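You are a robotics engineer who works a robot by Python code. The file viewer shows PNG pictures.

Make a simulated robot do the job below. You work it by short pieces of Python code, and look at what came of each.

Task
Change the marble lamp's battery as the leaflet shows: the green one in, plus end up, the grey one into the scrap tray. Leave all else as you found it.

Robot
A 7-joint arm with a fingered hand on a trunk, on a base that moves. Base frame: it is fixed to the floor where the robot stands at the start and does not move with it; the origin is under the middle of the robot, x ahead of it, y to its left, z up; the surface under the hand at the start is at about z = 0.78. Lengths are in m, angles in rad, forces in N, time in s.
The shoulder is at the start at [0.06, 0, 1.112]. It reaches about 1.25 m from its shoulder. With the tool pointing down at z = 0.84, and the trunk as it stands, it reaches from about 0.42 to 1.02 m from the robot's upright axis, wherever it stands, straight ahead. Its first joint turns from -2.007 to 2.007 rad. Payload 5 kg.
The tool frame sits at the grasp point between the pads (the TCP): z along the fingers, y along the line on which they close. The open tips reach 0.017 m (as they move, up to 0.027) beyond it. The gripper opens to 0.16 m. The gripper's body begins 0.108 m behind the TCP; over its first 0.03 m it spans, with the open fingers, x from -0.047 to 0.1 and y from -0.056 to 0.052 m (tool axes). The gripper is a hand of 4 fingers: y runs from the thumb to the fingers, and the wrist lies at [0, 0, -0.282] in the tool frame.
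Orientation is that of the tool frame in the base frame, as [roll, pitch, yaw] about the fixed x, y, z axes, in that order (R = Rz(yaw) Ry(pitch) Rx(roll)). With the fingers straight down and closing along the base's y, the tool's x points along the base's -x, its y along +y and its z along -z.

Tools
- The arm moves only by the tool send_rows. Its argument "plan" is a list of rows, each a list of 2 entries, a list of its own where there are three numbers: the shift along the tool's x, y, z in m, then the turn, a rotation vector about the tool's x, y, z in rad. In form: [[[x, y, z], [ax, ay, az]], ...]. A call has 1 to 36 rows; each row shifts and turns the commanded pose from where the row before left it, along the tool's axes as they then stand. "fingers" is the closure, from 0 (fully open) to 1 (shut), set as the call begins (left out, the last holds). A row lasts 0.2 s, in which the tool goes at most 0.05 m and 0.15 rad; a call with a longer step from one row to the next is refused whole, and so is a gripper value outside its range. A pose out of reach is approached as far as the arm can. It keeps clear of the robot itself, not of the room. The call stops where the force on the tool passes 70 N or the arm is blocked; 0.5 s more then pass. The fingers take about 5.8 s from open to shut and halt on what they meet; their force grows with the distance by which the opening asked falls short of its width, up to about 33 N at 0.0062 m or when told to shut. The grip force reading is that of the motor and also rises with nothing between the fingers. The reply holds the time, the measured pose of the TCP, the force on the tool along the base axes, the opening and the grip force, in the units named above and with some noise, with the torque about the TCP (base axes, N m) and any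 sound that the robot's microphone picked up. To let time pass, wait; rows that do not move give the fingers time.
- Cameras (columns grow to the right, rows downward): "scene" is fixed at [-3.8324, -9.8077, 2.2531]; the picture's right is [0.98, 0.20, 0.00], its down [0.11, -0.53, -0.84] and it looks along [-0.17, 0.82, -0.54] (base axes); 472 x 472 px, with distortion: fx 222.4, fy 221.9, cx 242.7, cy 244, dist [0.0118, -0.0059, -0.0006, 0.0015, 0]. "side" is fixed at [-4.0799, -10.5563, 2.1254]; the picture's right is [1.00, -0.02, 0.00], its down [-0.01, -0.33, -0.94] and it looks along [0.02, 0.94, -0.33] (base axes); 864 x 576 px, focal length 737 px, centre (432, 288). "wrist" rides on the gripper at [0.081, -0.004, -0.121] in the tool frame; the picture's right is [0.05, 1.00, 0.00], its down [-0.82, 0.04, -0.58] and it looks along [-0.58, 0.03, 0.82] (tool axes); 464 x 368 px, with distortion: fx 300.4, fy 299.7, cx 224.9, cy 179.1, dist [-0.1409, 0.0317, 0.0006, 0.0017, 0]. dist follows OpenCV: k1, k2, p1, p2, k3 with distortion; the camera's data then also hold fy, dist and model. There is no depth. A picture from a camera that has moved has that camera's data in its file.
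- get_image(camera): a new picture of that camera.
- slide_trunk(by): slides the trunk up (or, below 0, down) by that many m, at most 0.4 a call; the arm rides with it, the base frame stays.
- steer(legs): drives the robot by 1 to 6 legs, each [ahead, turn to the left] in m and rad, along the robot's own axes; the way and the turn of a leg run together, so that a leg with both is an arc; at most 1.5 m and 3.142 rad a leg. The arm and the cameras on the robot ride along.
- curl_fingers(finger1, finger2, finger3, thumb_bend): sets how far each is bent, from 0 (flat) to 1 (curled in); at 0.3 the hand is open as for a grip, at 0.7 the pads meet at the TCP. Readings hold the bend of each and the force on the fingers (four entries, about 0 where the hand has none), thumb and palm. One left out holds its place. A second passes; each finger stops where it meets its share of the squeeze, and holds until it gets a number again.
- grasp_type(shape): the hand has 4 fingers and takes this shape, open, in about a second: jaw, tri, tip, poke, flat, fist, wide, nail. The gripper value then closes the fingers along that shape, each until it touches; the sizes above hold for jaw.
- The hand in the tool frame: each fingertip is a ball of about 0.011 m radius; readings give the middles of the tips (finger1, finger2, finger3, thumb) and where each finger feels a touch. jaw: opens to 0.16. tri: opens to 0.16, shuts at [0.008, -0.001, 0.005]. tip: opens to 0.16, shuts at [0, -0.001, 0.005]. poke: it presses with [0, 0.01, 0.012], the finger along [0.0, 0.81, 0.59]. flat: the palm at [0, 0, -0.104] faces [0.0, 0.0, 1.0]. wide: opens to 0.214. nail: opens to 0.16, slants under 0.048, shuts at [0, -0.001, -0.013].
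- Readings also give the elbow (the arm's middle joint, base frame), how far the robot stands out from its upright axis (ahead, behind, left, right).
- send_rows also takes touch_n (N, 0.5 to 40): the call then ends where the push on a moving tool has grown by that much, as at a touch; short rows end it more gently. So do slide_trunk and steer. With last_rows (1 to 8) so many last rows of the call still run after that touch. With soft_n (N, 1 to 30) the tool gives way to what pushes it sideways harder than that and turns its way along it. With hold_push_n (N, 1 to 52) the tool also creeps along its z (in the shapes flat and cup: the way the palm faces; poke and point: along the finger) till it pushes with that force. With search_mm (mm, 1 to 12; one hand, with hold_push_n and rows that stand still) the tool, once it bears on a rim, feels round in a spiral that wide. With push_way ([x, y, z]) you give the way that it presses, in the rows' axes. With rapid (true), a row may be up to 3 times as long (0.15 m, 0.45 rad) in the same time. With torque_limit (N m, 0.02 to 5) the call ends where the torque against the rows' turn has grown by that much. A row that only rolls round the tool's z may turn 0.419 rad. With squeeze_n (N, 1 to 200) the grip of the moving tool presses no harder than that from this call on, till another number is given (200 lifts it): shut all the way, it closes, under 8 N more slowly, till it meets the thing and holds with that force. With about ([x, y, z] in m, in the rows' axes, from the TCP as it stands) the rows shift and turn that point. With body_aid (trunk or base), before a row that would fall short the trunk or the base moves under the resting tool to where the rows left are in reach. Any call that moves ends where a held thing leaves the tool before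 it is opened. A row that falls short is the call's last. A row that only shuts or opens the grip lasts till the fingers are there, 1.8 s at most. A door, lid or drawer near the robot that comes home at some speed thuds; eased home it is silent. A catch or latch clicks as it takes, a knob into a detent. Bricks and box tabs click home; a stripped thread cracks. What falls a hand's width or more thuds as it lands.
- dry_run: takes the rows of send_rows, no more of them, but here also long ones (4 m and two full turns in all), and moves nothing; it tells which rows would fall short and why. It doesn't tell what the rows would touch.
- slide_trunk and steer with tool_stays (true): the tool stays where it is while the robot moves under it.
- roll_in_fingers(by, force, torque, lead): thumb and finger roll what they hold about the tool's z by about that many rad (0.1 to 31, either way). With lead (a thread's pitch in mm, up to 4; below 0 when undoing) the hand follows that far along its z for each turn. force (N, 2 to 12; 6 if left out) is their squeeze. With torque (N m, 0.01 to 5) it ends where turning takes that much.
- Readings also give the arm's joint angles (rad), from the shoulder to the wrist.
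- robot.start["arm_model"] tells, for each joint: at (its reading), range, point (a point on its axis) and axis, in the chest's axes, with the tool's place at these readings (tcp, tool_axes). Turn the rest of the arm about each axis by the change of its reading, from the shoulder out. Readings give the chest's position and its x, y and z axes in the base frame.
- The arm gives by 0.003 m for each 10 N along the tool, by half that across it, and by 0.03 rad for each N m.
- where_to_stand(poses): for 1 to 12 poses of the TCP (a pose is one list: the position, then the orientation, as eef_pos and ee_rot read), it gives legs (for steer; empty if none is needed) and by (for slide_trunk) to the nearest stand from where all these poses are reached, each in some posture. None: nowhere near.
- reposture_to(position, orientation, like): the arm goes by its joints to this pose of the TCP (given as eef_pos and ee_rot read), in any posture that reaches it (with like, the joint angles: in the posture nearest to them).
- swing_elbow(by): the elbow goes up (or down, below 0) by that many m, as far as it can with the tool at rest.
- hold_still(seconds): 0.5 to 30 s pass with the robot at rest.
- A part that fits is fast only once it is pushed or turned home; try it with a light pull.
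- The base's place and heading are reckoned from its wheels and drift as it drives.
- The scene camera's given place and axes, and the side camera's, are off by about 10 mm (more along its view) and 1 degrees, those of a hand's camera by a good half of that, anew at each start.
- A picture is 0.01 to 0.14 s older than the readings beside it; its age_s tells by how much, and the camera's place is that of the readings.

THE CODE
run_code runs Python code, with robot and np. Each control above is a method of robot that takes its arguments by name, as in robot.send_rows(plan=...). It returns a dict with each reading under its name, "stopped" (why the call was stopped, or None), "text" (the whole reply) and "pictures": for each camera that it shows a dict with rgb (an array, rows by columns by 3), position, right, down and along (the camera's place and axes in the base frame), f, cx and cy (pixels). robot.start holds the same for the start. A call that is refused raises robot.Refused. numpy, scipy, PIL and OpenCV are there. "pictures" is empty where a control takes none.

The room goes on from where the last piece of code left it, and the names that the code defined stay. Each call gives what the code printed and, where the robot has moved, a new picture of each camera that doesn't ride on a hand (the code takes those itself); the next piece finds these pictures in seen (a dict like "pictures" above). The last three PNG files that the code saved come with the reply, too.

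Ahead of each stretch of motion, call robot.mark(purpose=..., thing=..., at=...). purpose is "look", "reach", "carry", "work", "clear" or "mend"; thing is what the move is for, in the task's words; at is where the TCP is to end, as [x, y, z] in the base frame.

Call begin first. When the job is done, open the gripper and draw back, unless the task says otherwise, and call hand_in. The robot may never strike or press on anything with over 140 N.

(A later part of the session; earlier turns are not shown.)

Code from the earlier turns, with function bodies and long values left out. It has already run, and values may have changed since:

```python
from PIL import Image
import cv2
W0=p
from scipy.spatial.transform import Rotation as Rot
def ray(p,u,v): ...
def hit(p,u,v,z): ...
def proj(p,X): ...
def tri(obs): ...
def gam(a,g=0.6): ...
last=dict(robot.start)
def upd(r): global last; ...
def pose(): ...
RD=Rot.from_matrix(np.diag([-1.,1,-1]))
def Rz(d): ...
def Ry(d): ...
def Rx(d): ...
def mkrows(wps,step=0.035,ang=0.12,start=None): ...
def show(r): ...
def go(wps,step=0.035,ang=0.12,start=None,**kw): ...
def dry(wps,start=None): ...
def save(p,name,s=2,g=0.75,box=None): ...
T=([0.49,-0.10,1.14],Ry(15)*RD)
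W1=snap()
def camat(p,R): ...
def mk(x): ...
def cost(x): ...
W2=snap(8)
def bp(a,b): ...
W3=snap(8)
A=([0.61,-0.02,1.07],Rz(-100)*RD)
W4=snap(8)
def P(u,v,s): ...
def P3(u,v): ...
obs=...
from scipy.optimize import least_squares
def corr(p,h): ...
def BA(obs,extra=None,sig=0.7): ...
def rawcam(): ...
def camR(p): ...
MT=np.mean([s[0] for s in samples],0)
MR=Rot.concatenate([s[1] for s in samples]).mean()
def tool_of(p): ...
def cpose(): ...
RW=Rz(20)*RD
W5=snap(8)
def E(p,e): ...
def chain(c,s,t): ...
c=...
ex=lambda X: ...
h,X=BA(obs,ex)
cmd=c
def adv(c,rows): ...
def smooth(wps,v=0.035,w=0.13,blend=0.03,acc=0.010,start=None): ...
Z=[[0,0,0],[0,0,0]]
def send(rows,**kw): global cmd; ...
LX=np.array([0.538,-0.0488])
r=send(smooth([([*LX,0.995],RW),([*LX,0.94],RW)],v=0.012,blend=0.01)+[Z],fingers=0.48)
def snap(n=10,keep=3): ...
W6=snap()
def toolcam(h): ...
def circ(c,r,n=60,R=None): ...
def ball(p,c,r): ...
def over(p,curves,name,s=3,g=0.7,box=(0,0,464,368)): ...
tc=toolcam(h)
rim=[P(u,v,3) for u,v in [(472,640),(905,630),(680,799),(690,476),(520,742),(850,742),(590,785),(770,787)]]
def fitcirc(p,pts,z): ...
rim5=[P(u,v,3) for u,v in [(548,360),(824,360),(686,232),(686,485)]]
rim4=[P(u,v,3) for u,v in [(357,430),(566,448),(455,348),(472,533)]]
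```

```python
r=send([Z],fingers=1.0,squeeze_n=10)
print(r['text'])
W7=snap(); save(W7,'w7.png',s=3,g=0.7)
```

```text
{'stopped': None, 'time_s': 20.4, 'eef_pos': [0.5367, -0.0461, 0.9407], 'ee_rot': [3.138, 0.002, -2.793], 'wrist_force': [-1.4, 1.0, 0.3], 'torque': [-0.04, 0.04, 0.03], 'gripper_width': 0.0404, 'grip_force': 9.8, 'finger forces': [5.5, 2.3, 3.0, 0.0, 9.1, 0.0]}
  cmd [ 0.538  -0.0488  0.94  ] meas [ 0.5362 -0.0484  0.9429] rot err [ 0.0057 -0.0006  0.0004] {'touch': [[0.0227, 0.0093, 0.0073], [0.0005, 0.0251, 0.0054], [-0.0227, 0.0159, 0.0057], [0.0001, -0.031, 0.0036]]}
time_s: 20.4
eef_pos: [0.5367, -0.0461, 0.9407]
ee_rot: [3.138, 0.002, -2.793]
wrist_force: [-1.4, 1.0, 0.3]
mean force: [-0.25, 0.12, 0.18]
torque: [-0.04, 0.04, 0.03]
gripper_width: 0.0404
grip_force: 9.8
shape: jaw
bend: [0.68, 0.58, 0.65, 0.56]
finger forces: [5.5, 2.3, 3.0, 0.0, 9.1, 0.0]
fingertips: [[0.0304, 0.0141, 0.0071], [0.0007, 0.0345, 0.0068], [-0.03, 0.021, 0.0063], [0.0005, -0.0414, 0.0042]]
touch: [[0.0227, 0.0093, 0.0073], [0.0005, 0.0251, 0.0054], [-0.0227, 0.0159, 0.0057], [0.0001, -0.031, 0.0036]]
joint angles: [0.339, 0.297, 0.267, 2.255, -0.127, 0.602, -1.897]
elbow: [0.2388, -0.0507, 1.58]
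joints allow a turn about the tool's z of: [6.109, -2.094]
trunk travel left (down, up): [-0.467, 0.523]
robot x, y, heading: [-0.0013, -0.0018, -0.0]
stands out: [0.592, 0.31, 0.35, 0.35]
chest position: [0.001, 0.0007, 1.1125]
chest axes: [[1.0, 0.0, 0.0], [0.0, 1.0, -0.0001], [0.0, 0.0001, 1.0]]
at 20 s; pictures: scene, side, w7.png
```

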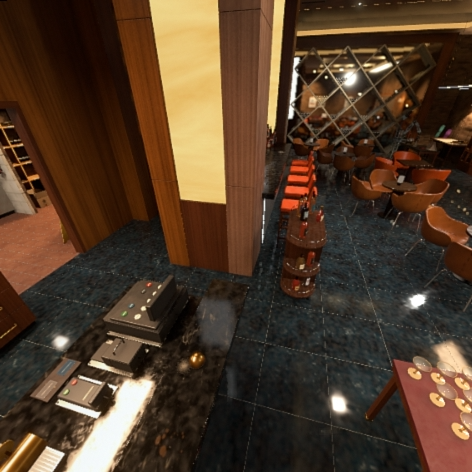

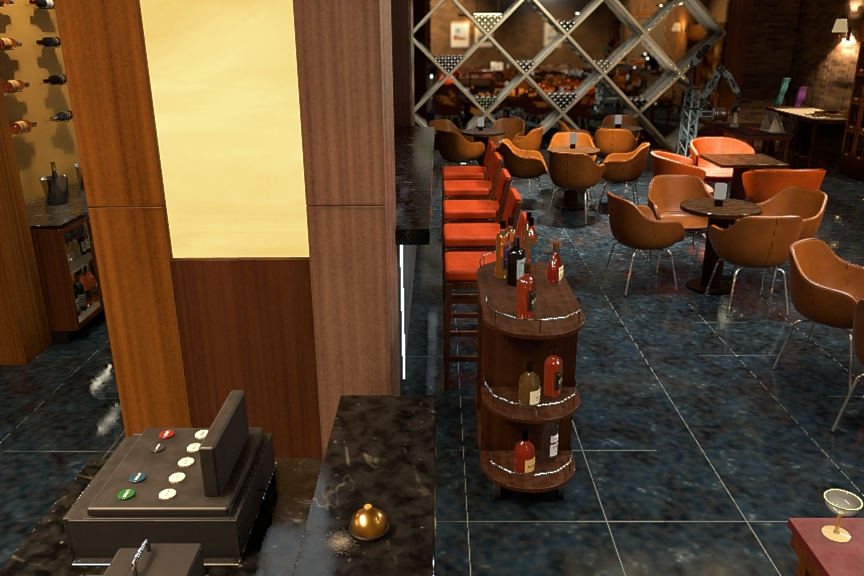

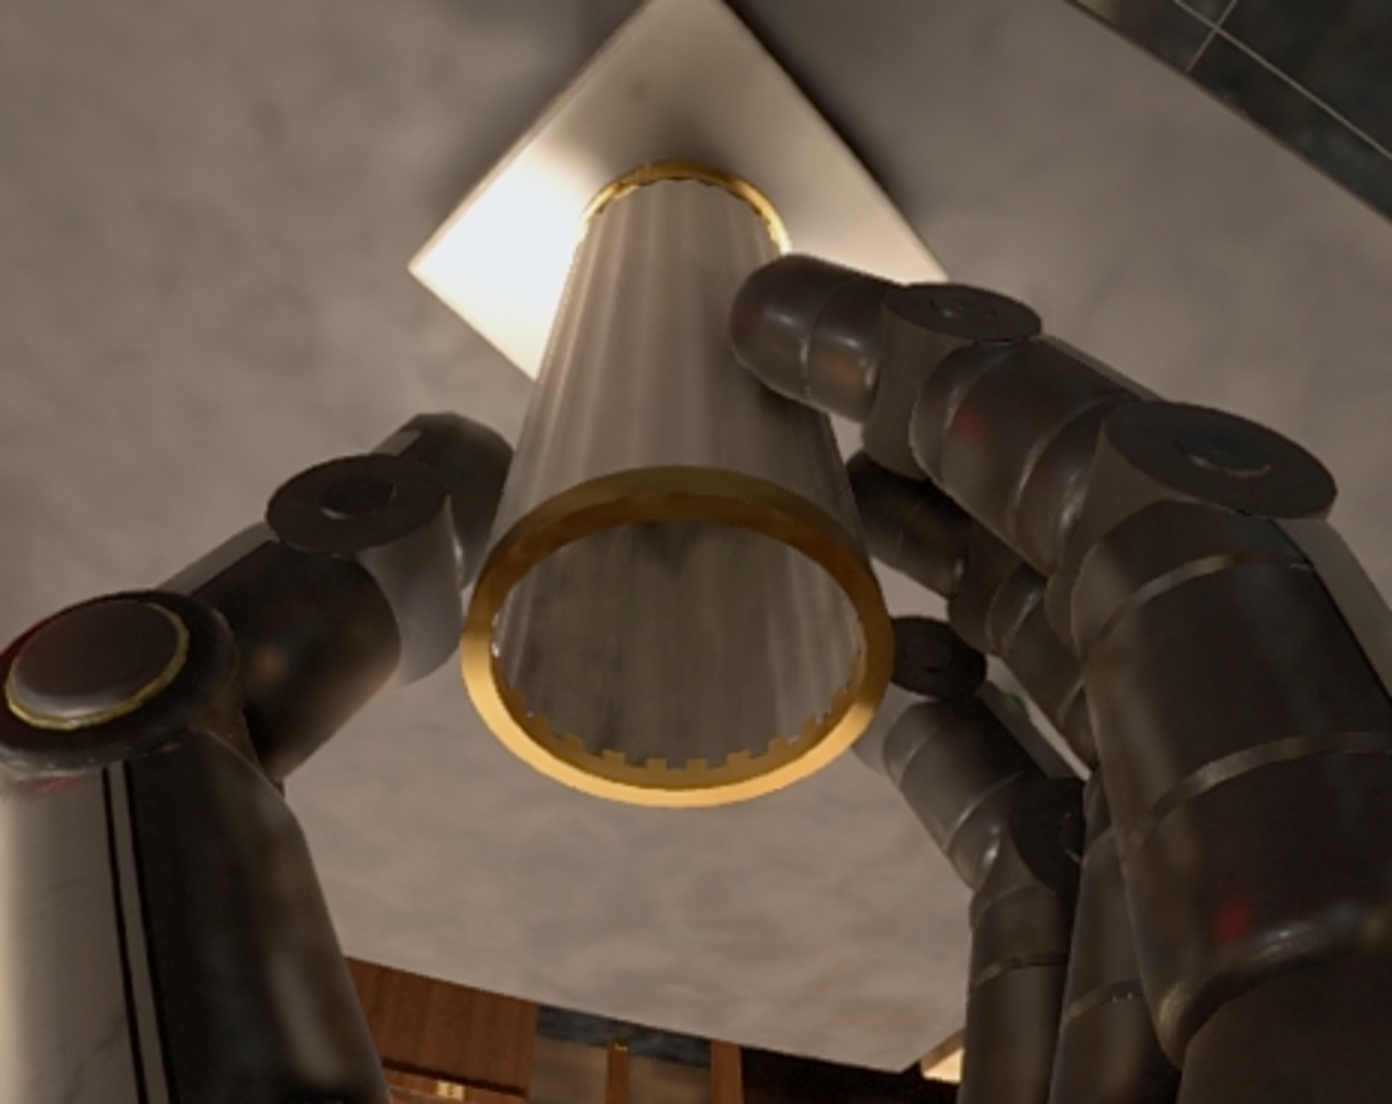

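```python
SH=np.array([0.69,-0.15])
robot.mark(purpose='carry',thing='lamp shade',at=[*SH,0.897])
r=send([[[0,0,-0.004],[0,0,0]]]*4,touch_n=9)
if not r['stopped']:
    r=send(smooth([([*LX,1.075],RW)],v=0.018))
W8=snap(); save(W8,'w8.png',s=3,g=0.7)
```

```text
{'stopped': None, 'time_s': 21.6, 'eef_pos': [0.5353, -0.0458, 0.9566], 'ee_rot': [3.138, 0.004, -2.793], 'wrist_force': [-0.3, 1.4, -2.1], 'torque': [0.02, 0.02, 0.02], 'gripper_width': 0.0399, 'grip_force': 9.7, 'finger forces': [6.7, 2.5, 6.7, 0.0, 9.0, 0.0]}
  cmd [ 0.538  -0.0488  0.956 ] meas [ 0.5384 -0.0473  0.9576] rot err [ 0.0036 -0.0025 -0.0006] {'touch': [[0.0223, 0.0089, 0.007], [-0.0002, 0.0251, 0.0063], [-0.0243, 0.0175, 0.0066], [0.0009, -0.0313, 0.0041]]}
{'stopped': None, 'time_s': 23.8, 'eef_pos': [0.5386, -0.0464, 1.0787], 'ee_rot': [3.138, 0.004, -2.789], 'wrist_force': [-0.7, 0.7, -1.5], 'torque': [-0.01, 0.0, 0.0], 'gripper_width': 0.0396, 'grip_force': 10.1, 'finger forces': [6.3, 2.6, 7.2, 0.1, 9.1, 0.1]}
  cmd [ 0.538  -0.0488  1.075 ] meas [ 0.5381 -0.0483  1.0791] rot err [ 0.0033 -0.001   0.0006] {'touch': [[0.0234, 0.0087, 0.0066], [-0.0007, 0.0247, 0.006], [-0.0232, 0.017, 0.0058], [0.0013, -0.0312, 0.004]]}
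at 24 s; pictures: scene, side, w8.png
```

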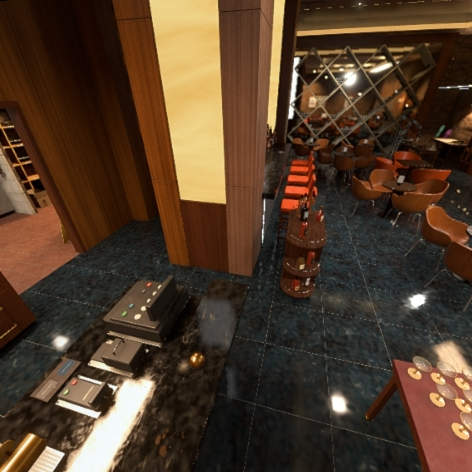

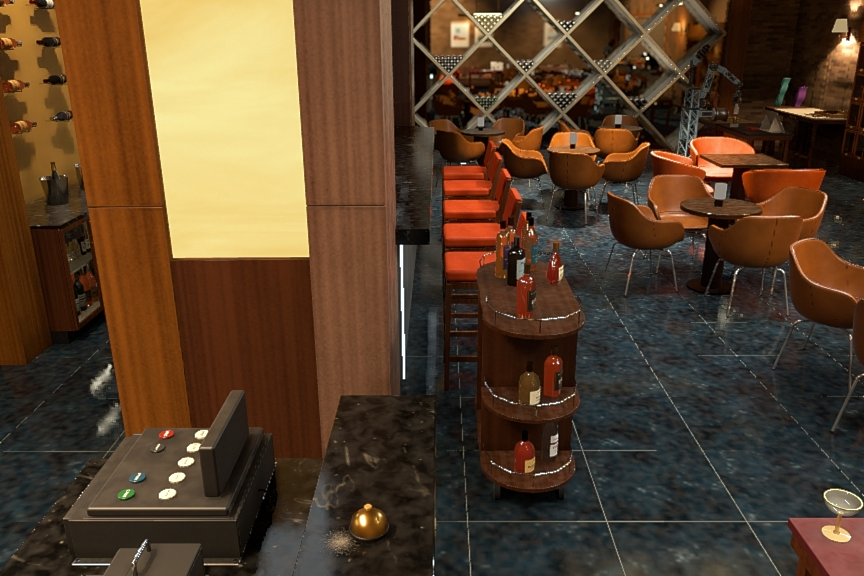

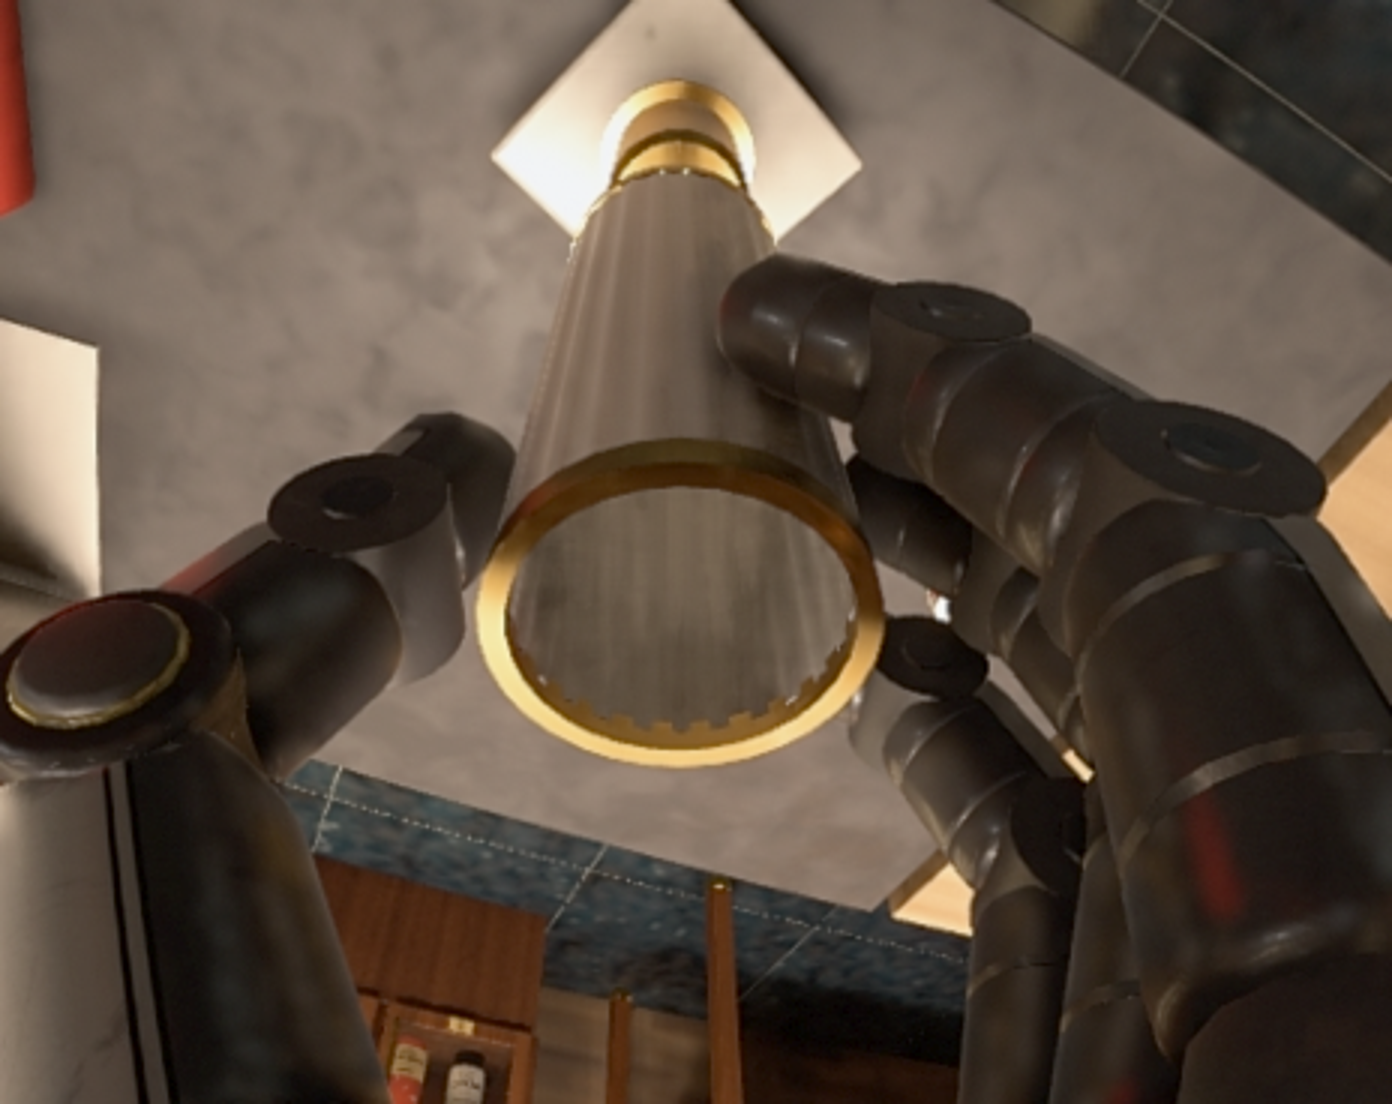

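```python
SH=np.array([0.69,-0.14])
robot.mark(purpose='carry',thing='lamp shade',at=[*SH,0.905])
r=send(smooth([([0.66,-0.122,1.07],RW),([*SH,0.93],RW)],v=0.035,blend=0.07),fingers=1.0,squeeze_n=15)
W9=snap(); save(W9,'w9.png',s=3,g=0.7)
```

```text
{'stopped': None, 'time_s': 26.6, 'eef_pos': [0.6896, -0.1355, 0.9299], 'ee_rot': [3.138, 0.002, -2.789], 'wrist_force': [0.2, -0.1, -1.9], 'torque': [-0.01, 0.01, -0.02], 'gripper_width': 0.039, 'grip_force': 15.7, 'finger forces': [7.5, 5.0, 8.7, 0.0, 14.9, 0.1]}
  cmd [ 0.69 -0.14  0.93] meas [ 0.6909 -0.1377  0.932 ] rot err [ 0.0039 -0.0008  0.0026] {'touch': [[0.0225, 0.0089, 0.0076], [0.0007, 0.026, 0.0055], [-0.0234, 0.0175, 0.006], [-0.0005, -0.0308, 0.0033]]}
at 27 s; pictures: scene, side, w9.png
```

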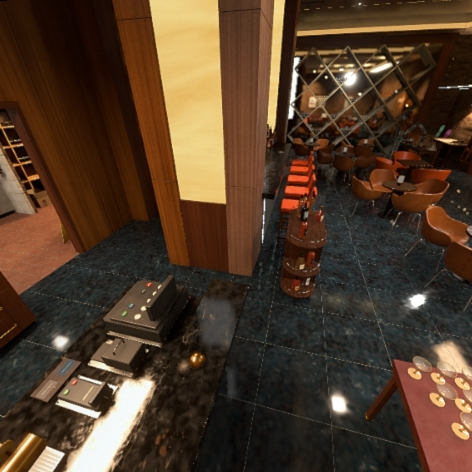

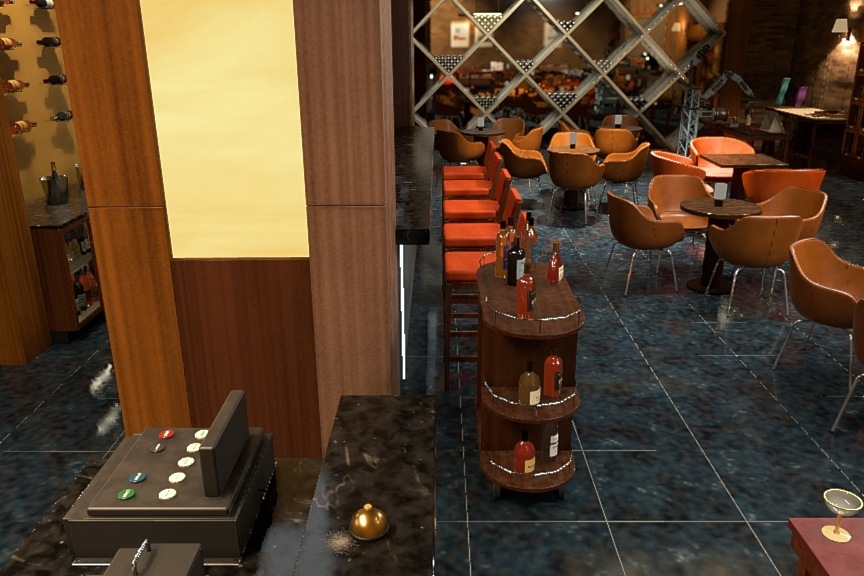

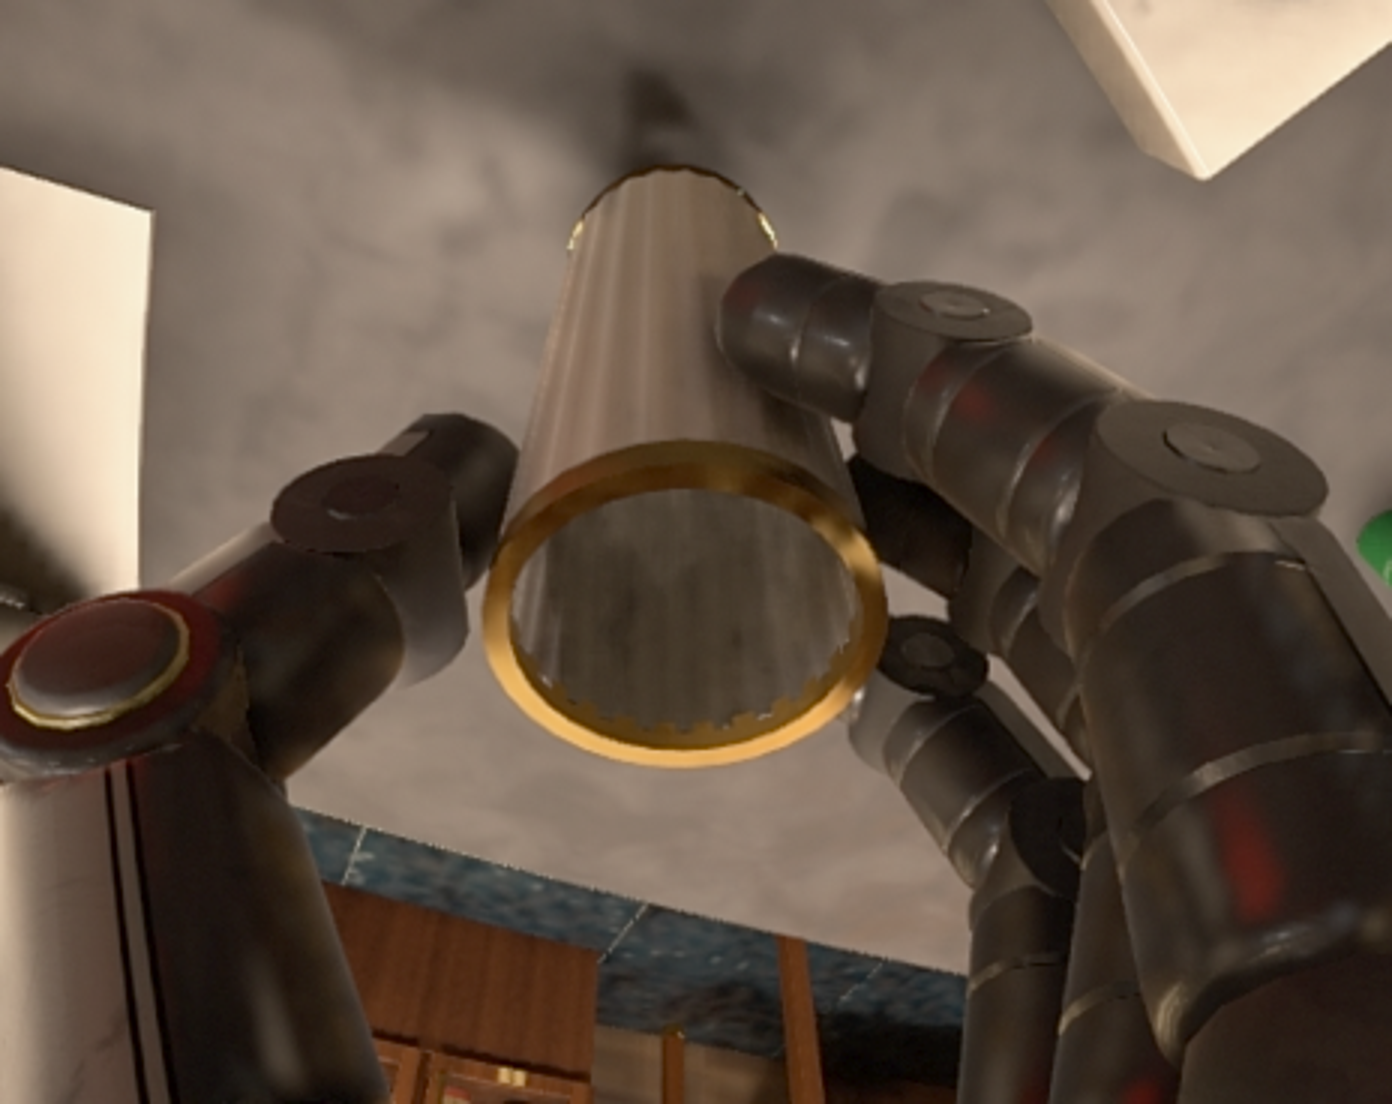

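```python
pre=cmd
r=send([[[0,0,0.004],[0,0,0]]]*4+[[[0,0,0.002],[0,0,0]]]*11,touch_n=3)
print(r['text'])
W10=snap(); save(W10,'w10.png',s=2,g=0.7)
```

```text
{'stopped': "stopped in row 12: the force on the tool changed by as much as was asked; the commanded pose now lies on the row's line, as far along as the tool got", 'time_s': 29.5, 'eef_pos': [0.689, -0.1376, 0.903], 'ee_rot': [3.138, 0.004, -2.789], 'wrist_force': [0.7, -0.2, -0.1], 'torque': [0.01, 0.05, 0.04], 'gripper_width': 0.0395, 'grip_force': 14.9, 'finger forces': [7.4, 5.0, 9.0, 0.0, 15.2, 0.0]}
  cmd [ 0.6894 -0.1394  0.9038] meas [ 0.6894 -0.1394  0.9038] rot err [ 0.0057 -0.0027  0.001 ] {'touch': [[0.0228, 0.008, 0.0067], [0.0003, 0.0254, 0.0049], [-0.0239, 0.0173, 0.0067], [0.0001, -0.0309, 0.0044]]}
time_s: 29.5
eef_pos: [0.689, -0.1376, 0.903]
ee_rot: [3.138, 0.004, -2.789]
wrist_force: [0.7, -0.2, -0.1]
torque: [0.01, 0.05, 0.04]
gripper_width: 0.0395
grip_force: 14.9
shape: jaw
bend: [0.69, 0.58, 0.65, 0.56]
finger forces: [7.4, 5.0, 9.0, 0.0, 15.2, 0.0]
fingertips: [[0.0301, 0.0127, 0.0075], [0.0007, 0.0345, 0.0068], [-0.03, 0.021, 0.0063], [-0.0004, -0.0403, 0.0044]]
touch: [[0.0228, 0.008, 0.0067], [0.0003, 0.0254, 0.0049], [-0.0239, 0.0173, 0.0067], [0.0001, -0.0309, 0.0044]]
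joint angles: [0.382, 0.59, 0.213, 1.85, -0.173, 0.719, -1.993]
elbow: [0.3566, -0.1078, 1.5045]
joints allow a turn about the tool's z of: [5.934, -1.745]
trunk travel left (down, up): [-0.468, 0.522]
robot x, y, heading: [-0.0013, -0.0018, -0.0]
stands out: [0.746, 0.31, 0.35, 0.35]
chest position: [0.0011, 0.0006, 1.1125]
chest axes: [[1.0, 0.0, -0.0001], [0.0, 1.0, 0.0], [0.0001, 0.0, 1.0]]
stopped in row 12: the force on the tool changed by as much as was asked; the commanded pose now lies on the row's line, as far along as the tool got
at 30 s; pictures: scene, side, w10.png
```

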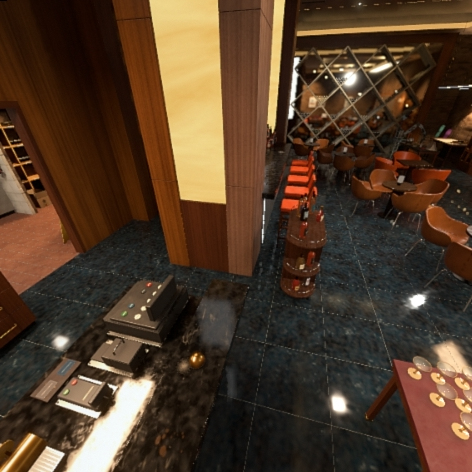

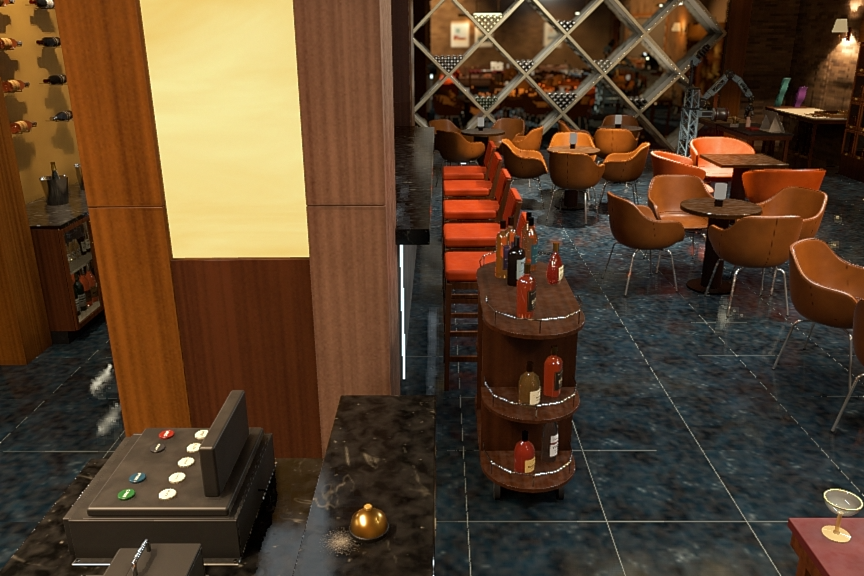

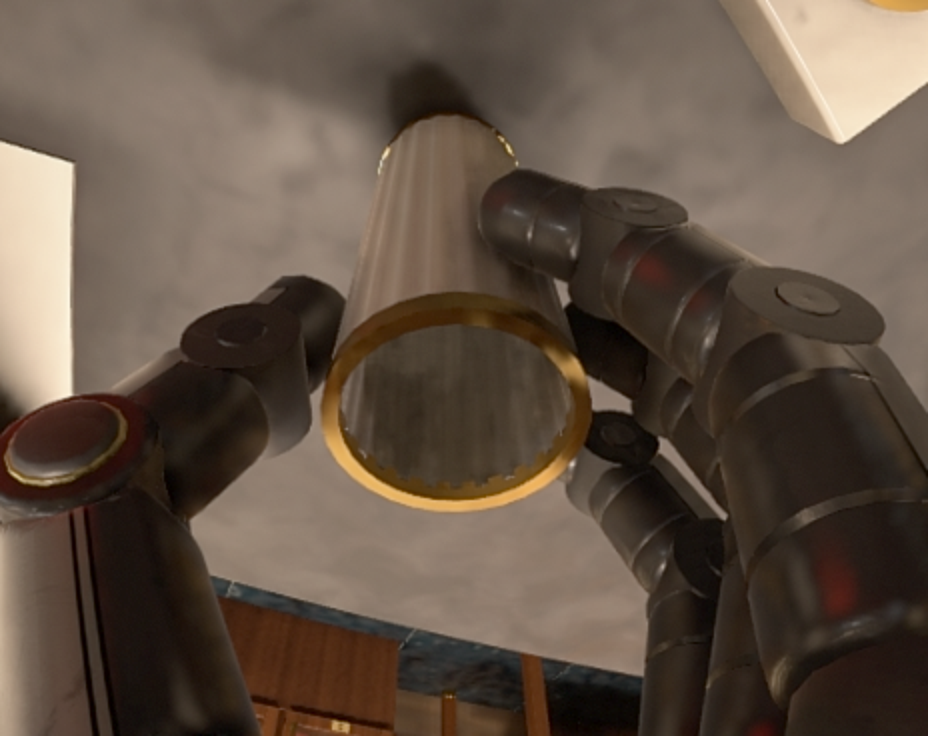

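```python
cmd=(np.array([*SH,0.903]),RW); SHZ=0.903
def send(rows,quiet=False,**kw):
    global cmd
    c0=cmd; r=upd(robot.send_rows(plan=rows,**kw)); cmd=adv(cmd,rows); m=cpose()
    if r['stopped']:
        d=cmd[0]-c0[0]; L=np.linalg.norm(d)
        if L>1e-6: cmd=(c0[0]+d/L*np.clip((pose()[0]-c0[0])@d/L,0,L),cmd[1])
    show(r); print('  cmd',cmd[0],'meas',m[0],'rot err',(m[1]*cmd[1].inv()).as_rotvec(),{k:v for k,v in r.items() if 'sound' in k or 'touch' in k or 'mean' in k or 'heard' in k})
    return r
robot.mark(purpose='clear',thing='lamp shade',at=[*SH,0.965])
r=send([Z],fingers=0.48)
W11=snap(); save(W11,'w11.png',s=2,g=0.7)
print(r['fingertips'])
if max(r['finger forces'])<0.5:
    robot.mark(purpose='reach',thing='light unit',at=[*LX,0.875])
    r=send(smooth([([*SH,0.98],RW),([*LX,0.98],RW),([*LX,0.965],RW)],v=0.03,blend=0.025)+[Z])
    W12=snap(); save(W12,'w12.png',s=3,g=0.8)
```

```text
{'stopped': None, 'time_s': 31.4, 'eef_pos': [0.6891, -0.1376, 0.9032], 'ee_rot': [3.138, 0.004, -2.789], 'wrist_force': [0.3, 0.2, -0.2], 'torque': [-0.01, 0.03, 0.01], 'gripper_width': 0.0877, 'grip_force': 0.1, 'finger forces': [0.0, 0.0, 0.0, 0.0, 0.0, 0.0]}
  cmd [ 0.69  -0.14   0.903] meas [ 0.6894 -0.1394  0.9039] rot err [ 0.0054 -0.0027  0.0009] {'mean force': [0.03, 0.02, 0.12]}
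[[0.0301, 0.0521, 0.0058], [0.0006, 0.053, 0.0064], [-0.0299, 0.0508, 0.0067], [0.0004, -0.0584, 0.0044]]
{'stopped': None, 'time_s': 34.2, 'eef_pos': [0.5365, -0.0465, 0.9658], 'ee_rot': [3.136, 0.003, -2.791], 'wrist_force': [0.1, -0.2, 0.2], 'torque': [-0.02, 0.04, 0.03], 'gripper_width': 0.0839, 'grip_force': 0.0, 'finger forces': [0.0, 0.0, 0.1, 0.0, 0.0, 0.1]}
  cmd [ 0.538  -0.0488  0.965 ] meas [ 0.5365 -0.0467  0.966 ] rot err [ 0.0053 -0.0013  0.0016] {}
at 34 s; pictures: scene, side, w11.png, w12.png
```

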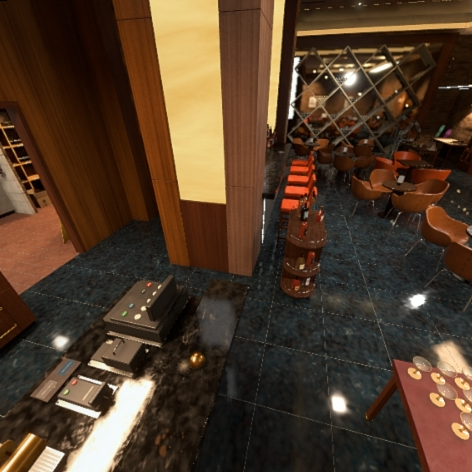

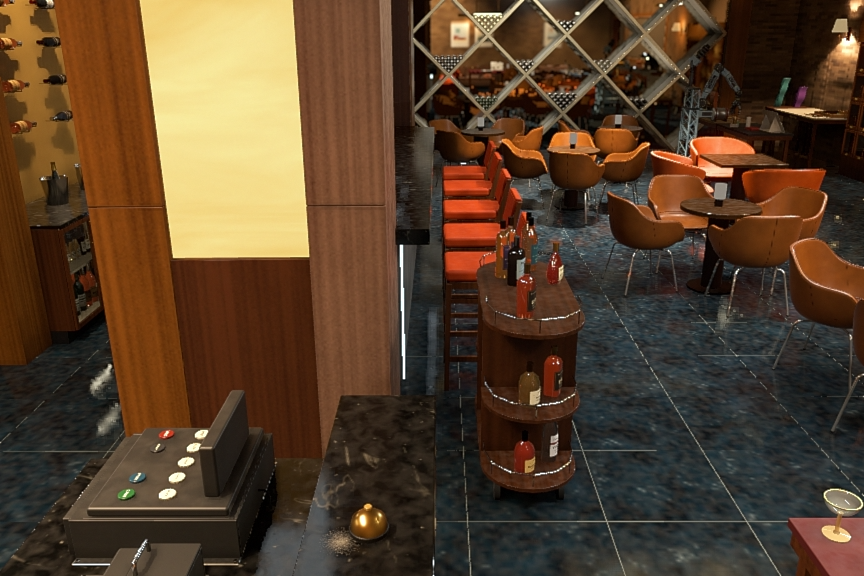

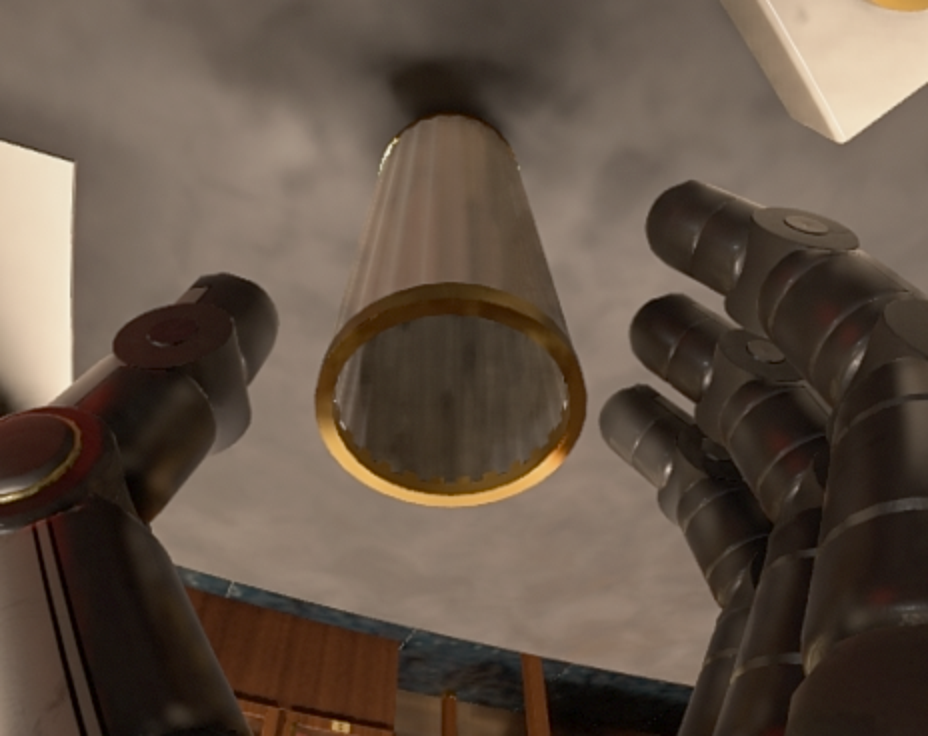

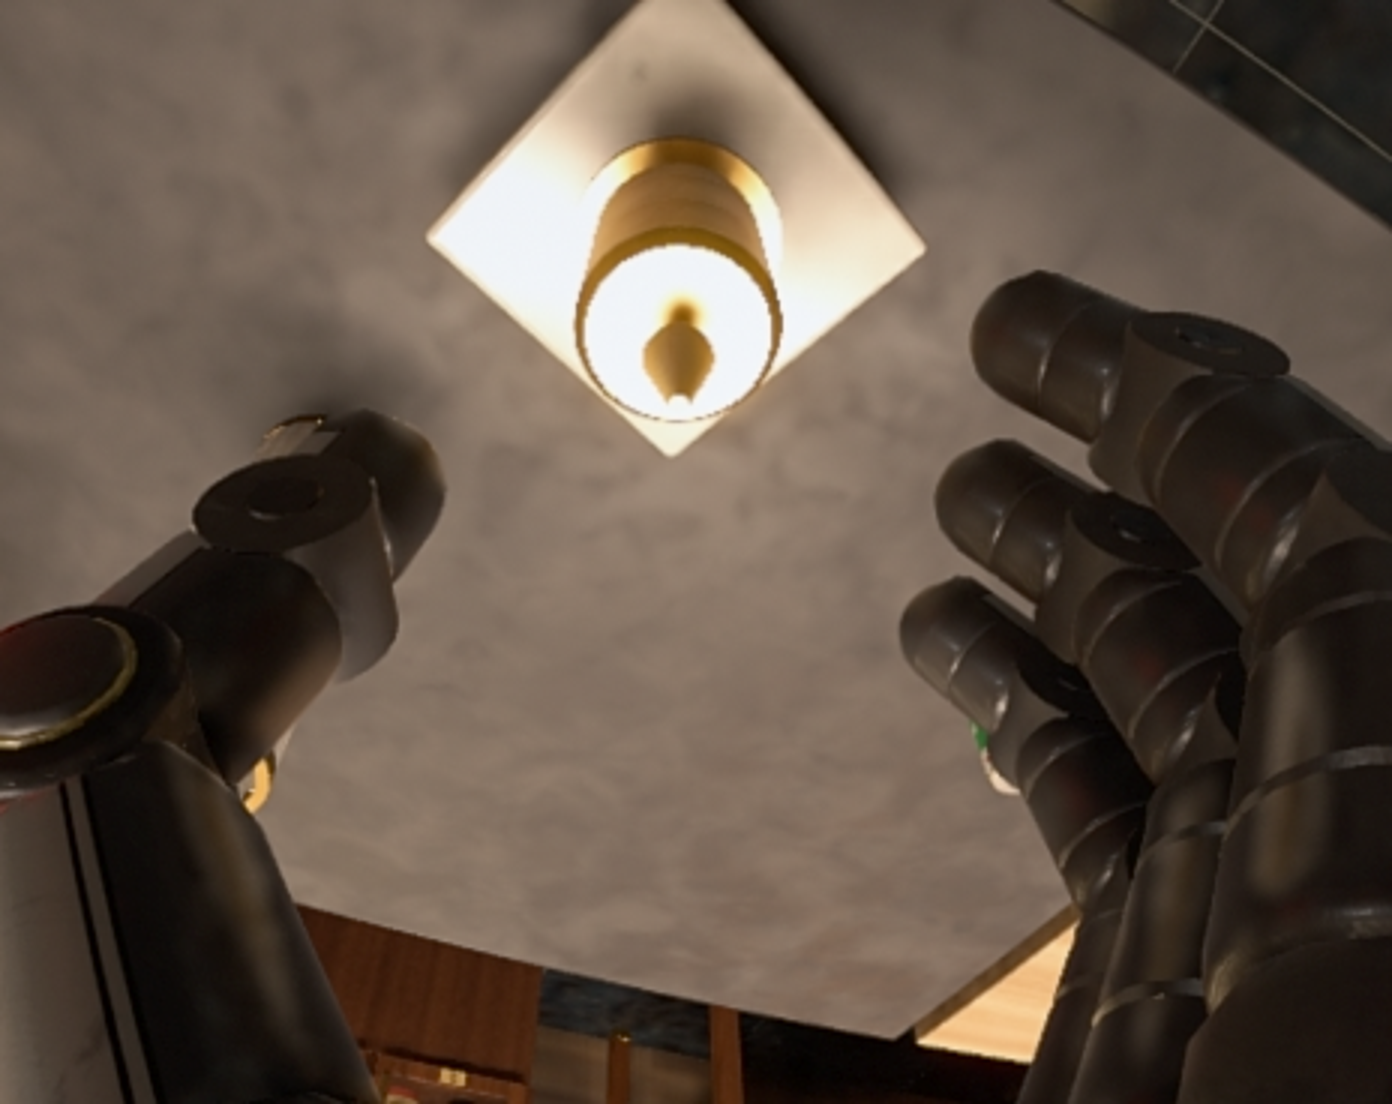

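```python
obs['b2']+= [(W6,*P(949,280,3)),(W8,*P(862,165,3)),(W12,*P(928,248,3))]
obs['b3']+= [(W6,*P(408,268,3)),(W8,*P(491,156,3)),(W12,*P(426,237,3))]
obs['b4']=[(W4,*P(696,174,3)),(W12,*P(671,458,3)),(W9,*P(1204,181,3)),(W10,*P(841,144,2))]
obs['e1']+=[(W8,*P(98,347,3)),(W9,*P(154,211,3)),(W10,*P(75,162,2))]
obs['tip']+=[(W12,*P(680,406,3))]
h2,X2=BA(obs,ex,sig=1.2)
c12=corr(W12,h2)
for z in [0.885,0.89,0.895,0.9,0.905]: print(z,fitcirc(c12,[P(u,v,3) for u,v in [(585,335),(775,335),(680,245),(680,418)]],z),fitcirc(c12,[P(u,v,3) for u,v in [(576,322),(784,326),(680,227)]],z))
print(fitcirc(c12,[P(u,v,3) for u,v in [(590,185),(770,190),(680,139)]],0.824))
```

```text
h [-0.0024 -0.0017 -0.0021 -0.0067 -0.0064  0.0117] sd [0.0012 0.0028 0.0024 0.0038 0.0029 0.0034]
[ 0.2 -1.3 -1.   0.1 -0.7 -1.2  0.5  0.7  0.  -0.3 -0.1 -0.1  0.6  0.5
 -0.1 -0.4 -0.3  0.6  1.  -1.2 -0.   0.9 -0.2  0.3  1.2  0.2 -1.  -0.1
  1.4  0.6  0.3 -0.1  0.  -0.4  0.6  0.7 -0.5  0.1 -0.2 -0.4  0.4 -1.3
 -0.1 -0.1  1.  -0.1 -1.2  1.3 -1.   0.9 -0.9 -0.4 -0.2 -1.7  0.6  0.1
  0.7 -0.  -1.1  1.3 -0.5  0.8  0.4  0.3  0.9 -0.4  0.1  0.8  1.  -0.6
 -0.6  0.1 -0.6 -0.8 -0.8  0.4  0.  -0.4 -0.   0.2  0.2 -0.1  0.1]
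e1 [ 0.7397 -0.296   0.782 ] [0.0011 0.001  0.004 ]
e2 [ 0.9312 -0.2909  0.7817] [0.0013 0.0015 0.0041]
e3 [ 0.9461 -0.7185  0.7814] [0.0027 0.006  0.0046]
rib [ 0.753  -0.3786  0.7856] [0.0015 0.002  0.0045]
b2 [0.5105 0.0223 0.8184] [0.0008 0.0011 0.0046]
b3 [ 0.5648 -0.1209  0.8183] [0.001  0.0009 0.0047]
top [ 0.5382 -0.0489  0.9731] [0.0008 0.0008 0.0043]
tip [ 0.5411 -0.0475  0.9179] [0.0035 0.0018 0.0087]
b4 [ 0.6097 -0.022   0.8172] [0.0009 0.0012 0.0038]
0.885 (array([ 0.5391, -0.0476,  0.0226]), np.float64(0.00023643503302013189)) (array([ 0.5376, -0.0483,  0.0249]), np.float64(5.100087019371813e-15))
0.89 (array([ 0.5371, -0.0485,  0.0221]), np.float64(0.00023060636013014918)) (array([ 0.5357, -0.0491,  0.0243]), np.float64(4.8606951796870135e-15))
0.895 (array([ 0.5352, -0.0493,  0.0215]), np.float64(0.00022477768716116717)) (array([ 0.5337, -0.0499,  0.0237]), np.float64(4.6351811278100286e-15))
0.9 (array([ 0.5333, -0.0502,  0.0209]), np.float64(0.0002189490142135847)) (array([ 0.5318, -0.0508,  0.0231]), np.float64(4.364564265557647e-15))
0.905 (array([ 0.5313, -0.0511,  0.0204]), np.float64(0.0002131203412884461)) (array([ 0.5299, -0.0516,  0.0224]), np.float64(4.128641872824801e-15))
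(array([ 0.5369, -0.0485,  0.0315]), np.float64(2.2988555503644648e-14))
at 34 s; pictures: none, as the robot has not moved
```

```python
r=send(smooth([([*LX,0.868],RW)],v=0.022),fingers=0.56)
W13=snap(); save(W13,'w13.png',s=3,g=0.8)
r=send([Z],fingers=1.0,squeeze_n=25); print(r['fingertips'])
W14=snap(); save(W14,'w14.png',s=3,g=0.8)
```

```text
{'stopped': None, 'time_s': 36.0, 'eef_pos': [0.5375, -0.0458, 0.8682], 'ee_rot': [3.136, 0.001, -2.791], 'wrist_force': [-0.2, -0.7, 0.4], 'torque': [-0.01, -0.01, 0.0], 'gripper_width': 0.0696, 'grip_force': 0.0, 'finger forces': [0.0, 0.0, 0.0, 0.0, 0.1, 0.1]}
  cmd [ 0.538  -0.0488  0.868 ] meas [ 0.537  -0.0468  0.869 ] rot err [ 0.0045 -0.      0.0006] {}
{'stopped': None, 'time_s': 39.6, 'eef_pos': [0.5375, -0.046, 0.8678], 'ee_rot': [3.134, 0.003, -2.791], 'wrist_force': [-1.3, -0.5, -0.3], 'torque': [0.05, 0.02, -0.01], 'gripper_width': 0.0301, 'grip_force': 17.4, 'finger forces': [5.4, 6.0, 3.6, 0.0, 14.6, 0.0]}
  cmd [ 0.538  -0.0488  0.868 ] meas [ 0.537  -0.0471  0.8685] rot err [0.0065 0.0001 0.0002] {'mean force': [-0.22, -0.15, 0.08], 'touch': [[0.023, 0.005, 0.0054], [-0.0004, 0.0218, 0.0059], [-0.0225, 0.0032, 0.005], [0.0004, -0.0263, 0.0045]]}
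[[0.0296, 0.0082, 0.006], [0.0001, 0.0287, 0.0061], [-0.0302, 0.0083, 0.0057], [-0.0002, -0.0356, 0.0043]]
at 40 s; pictures: scene, side, w13.png, w14.png
```

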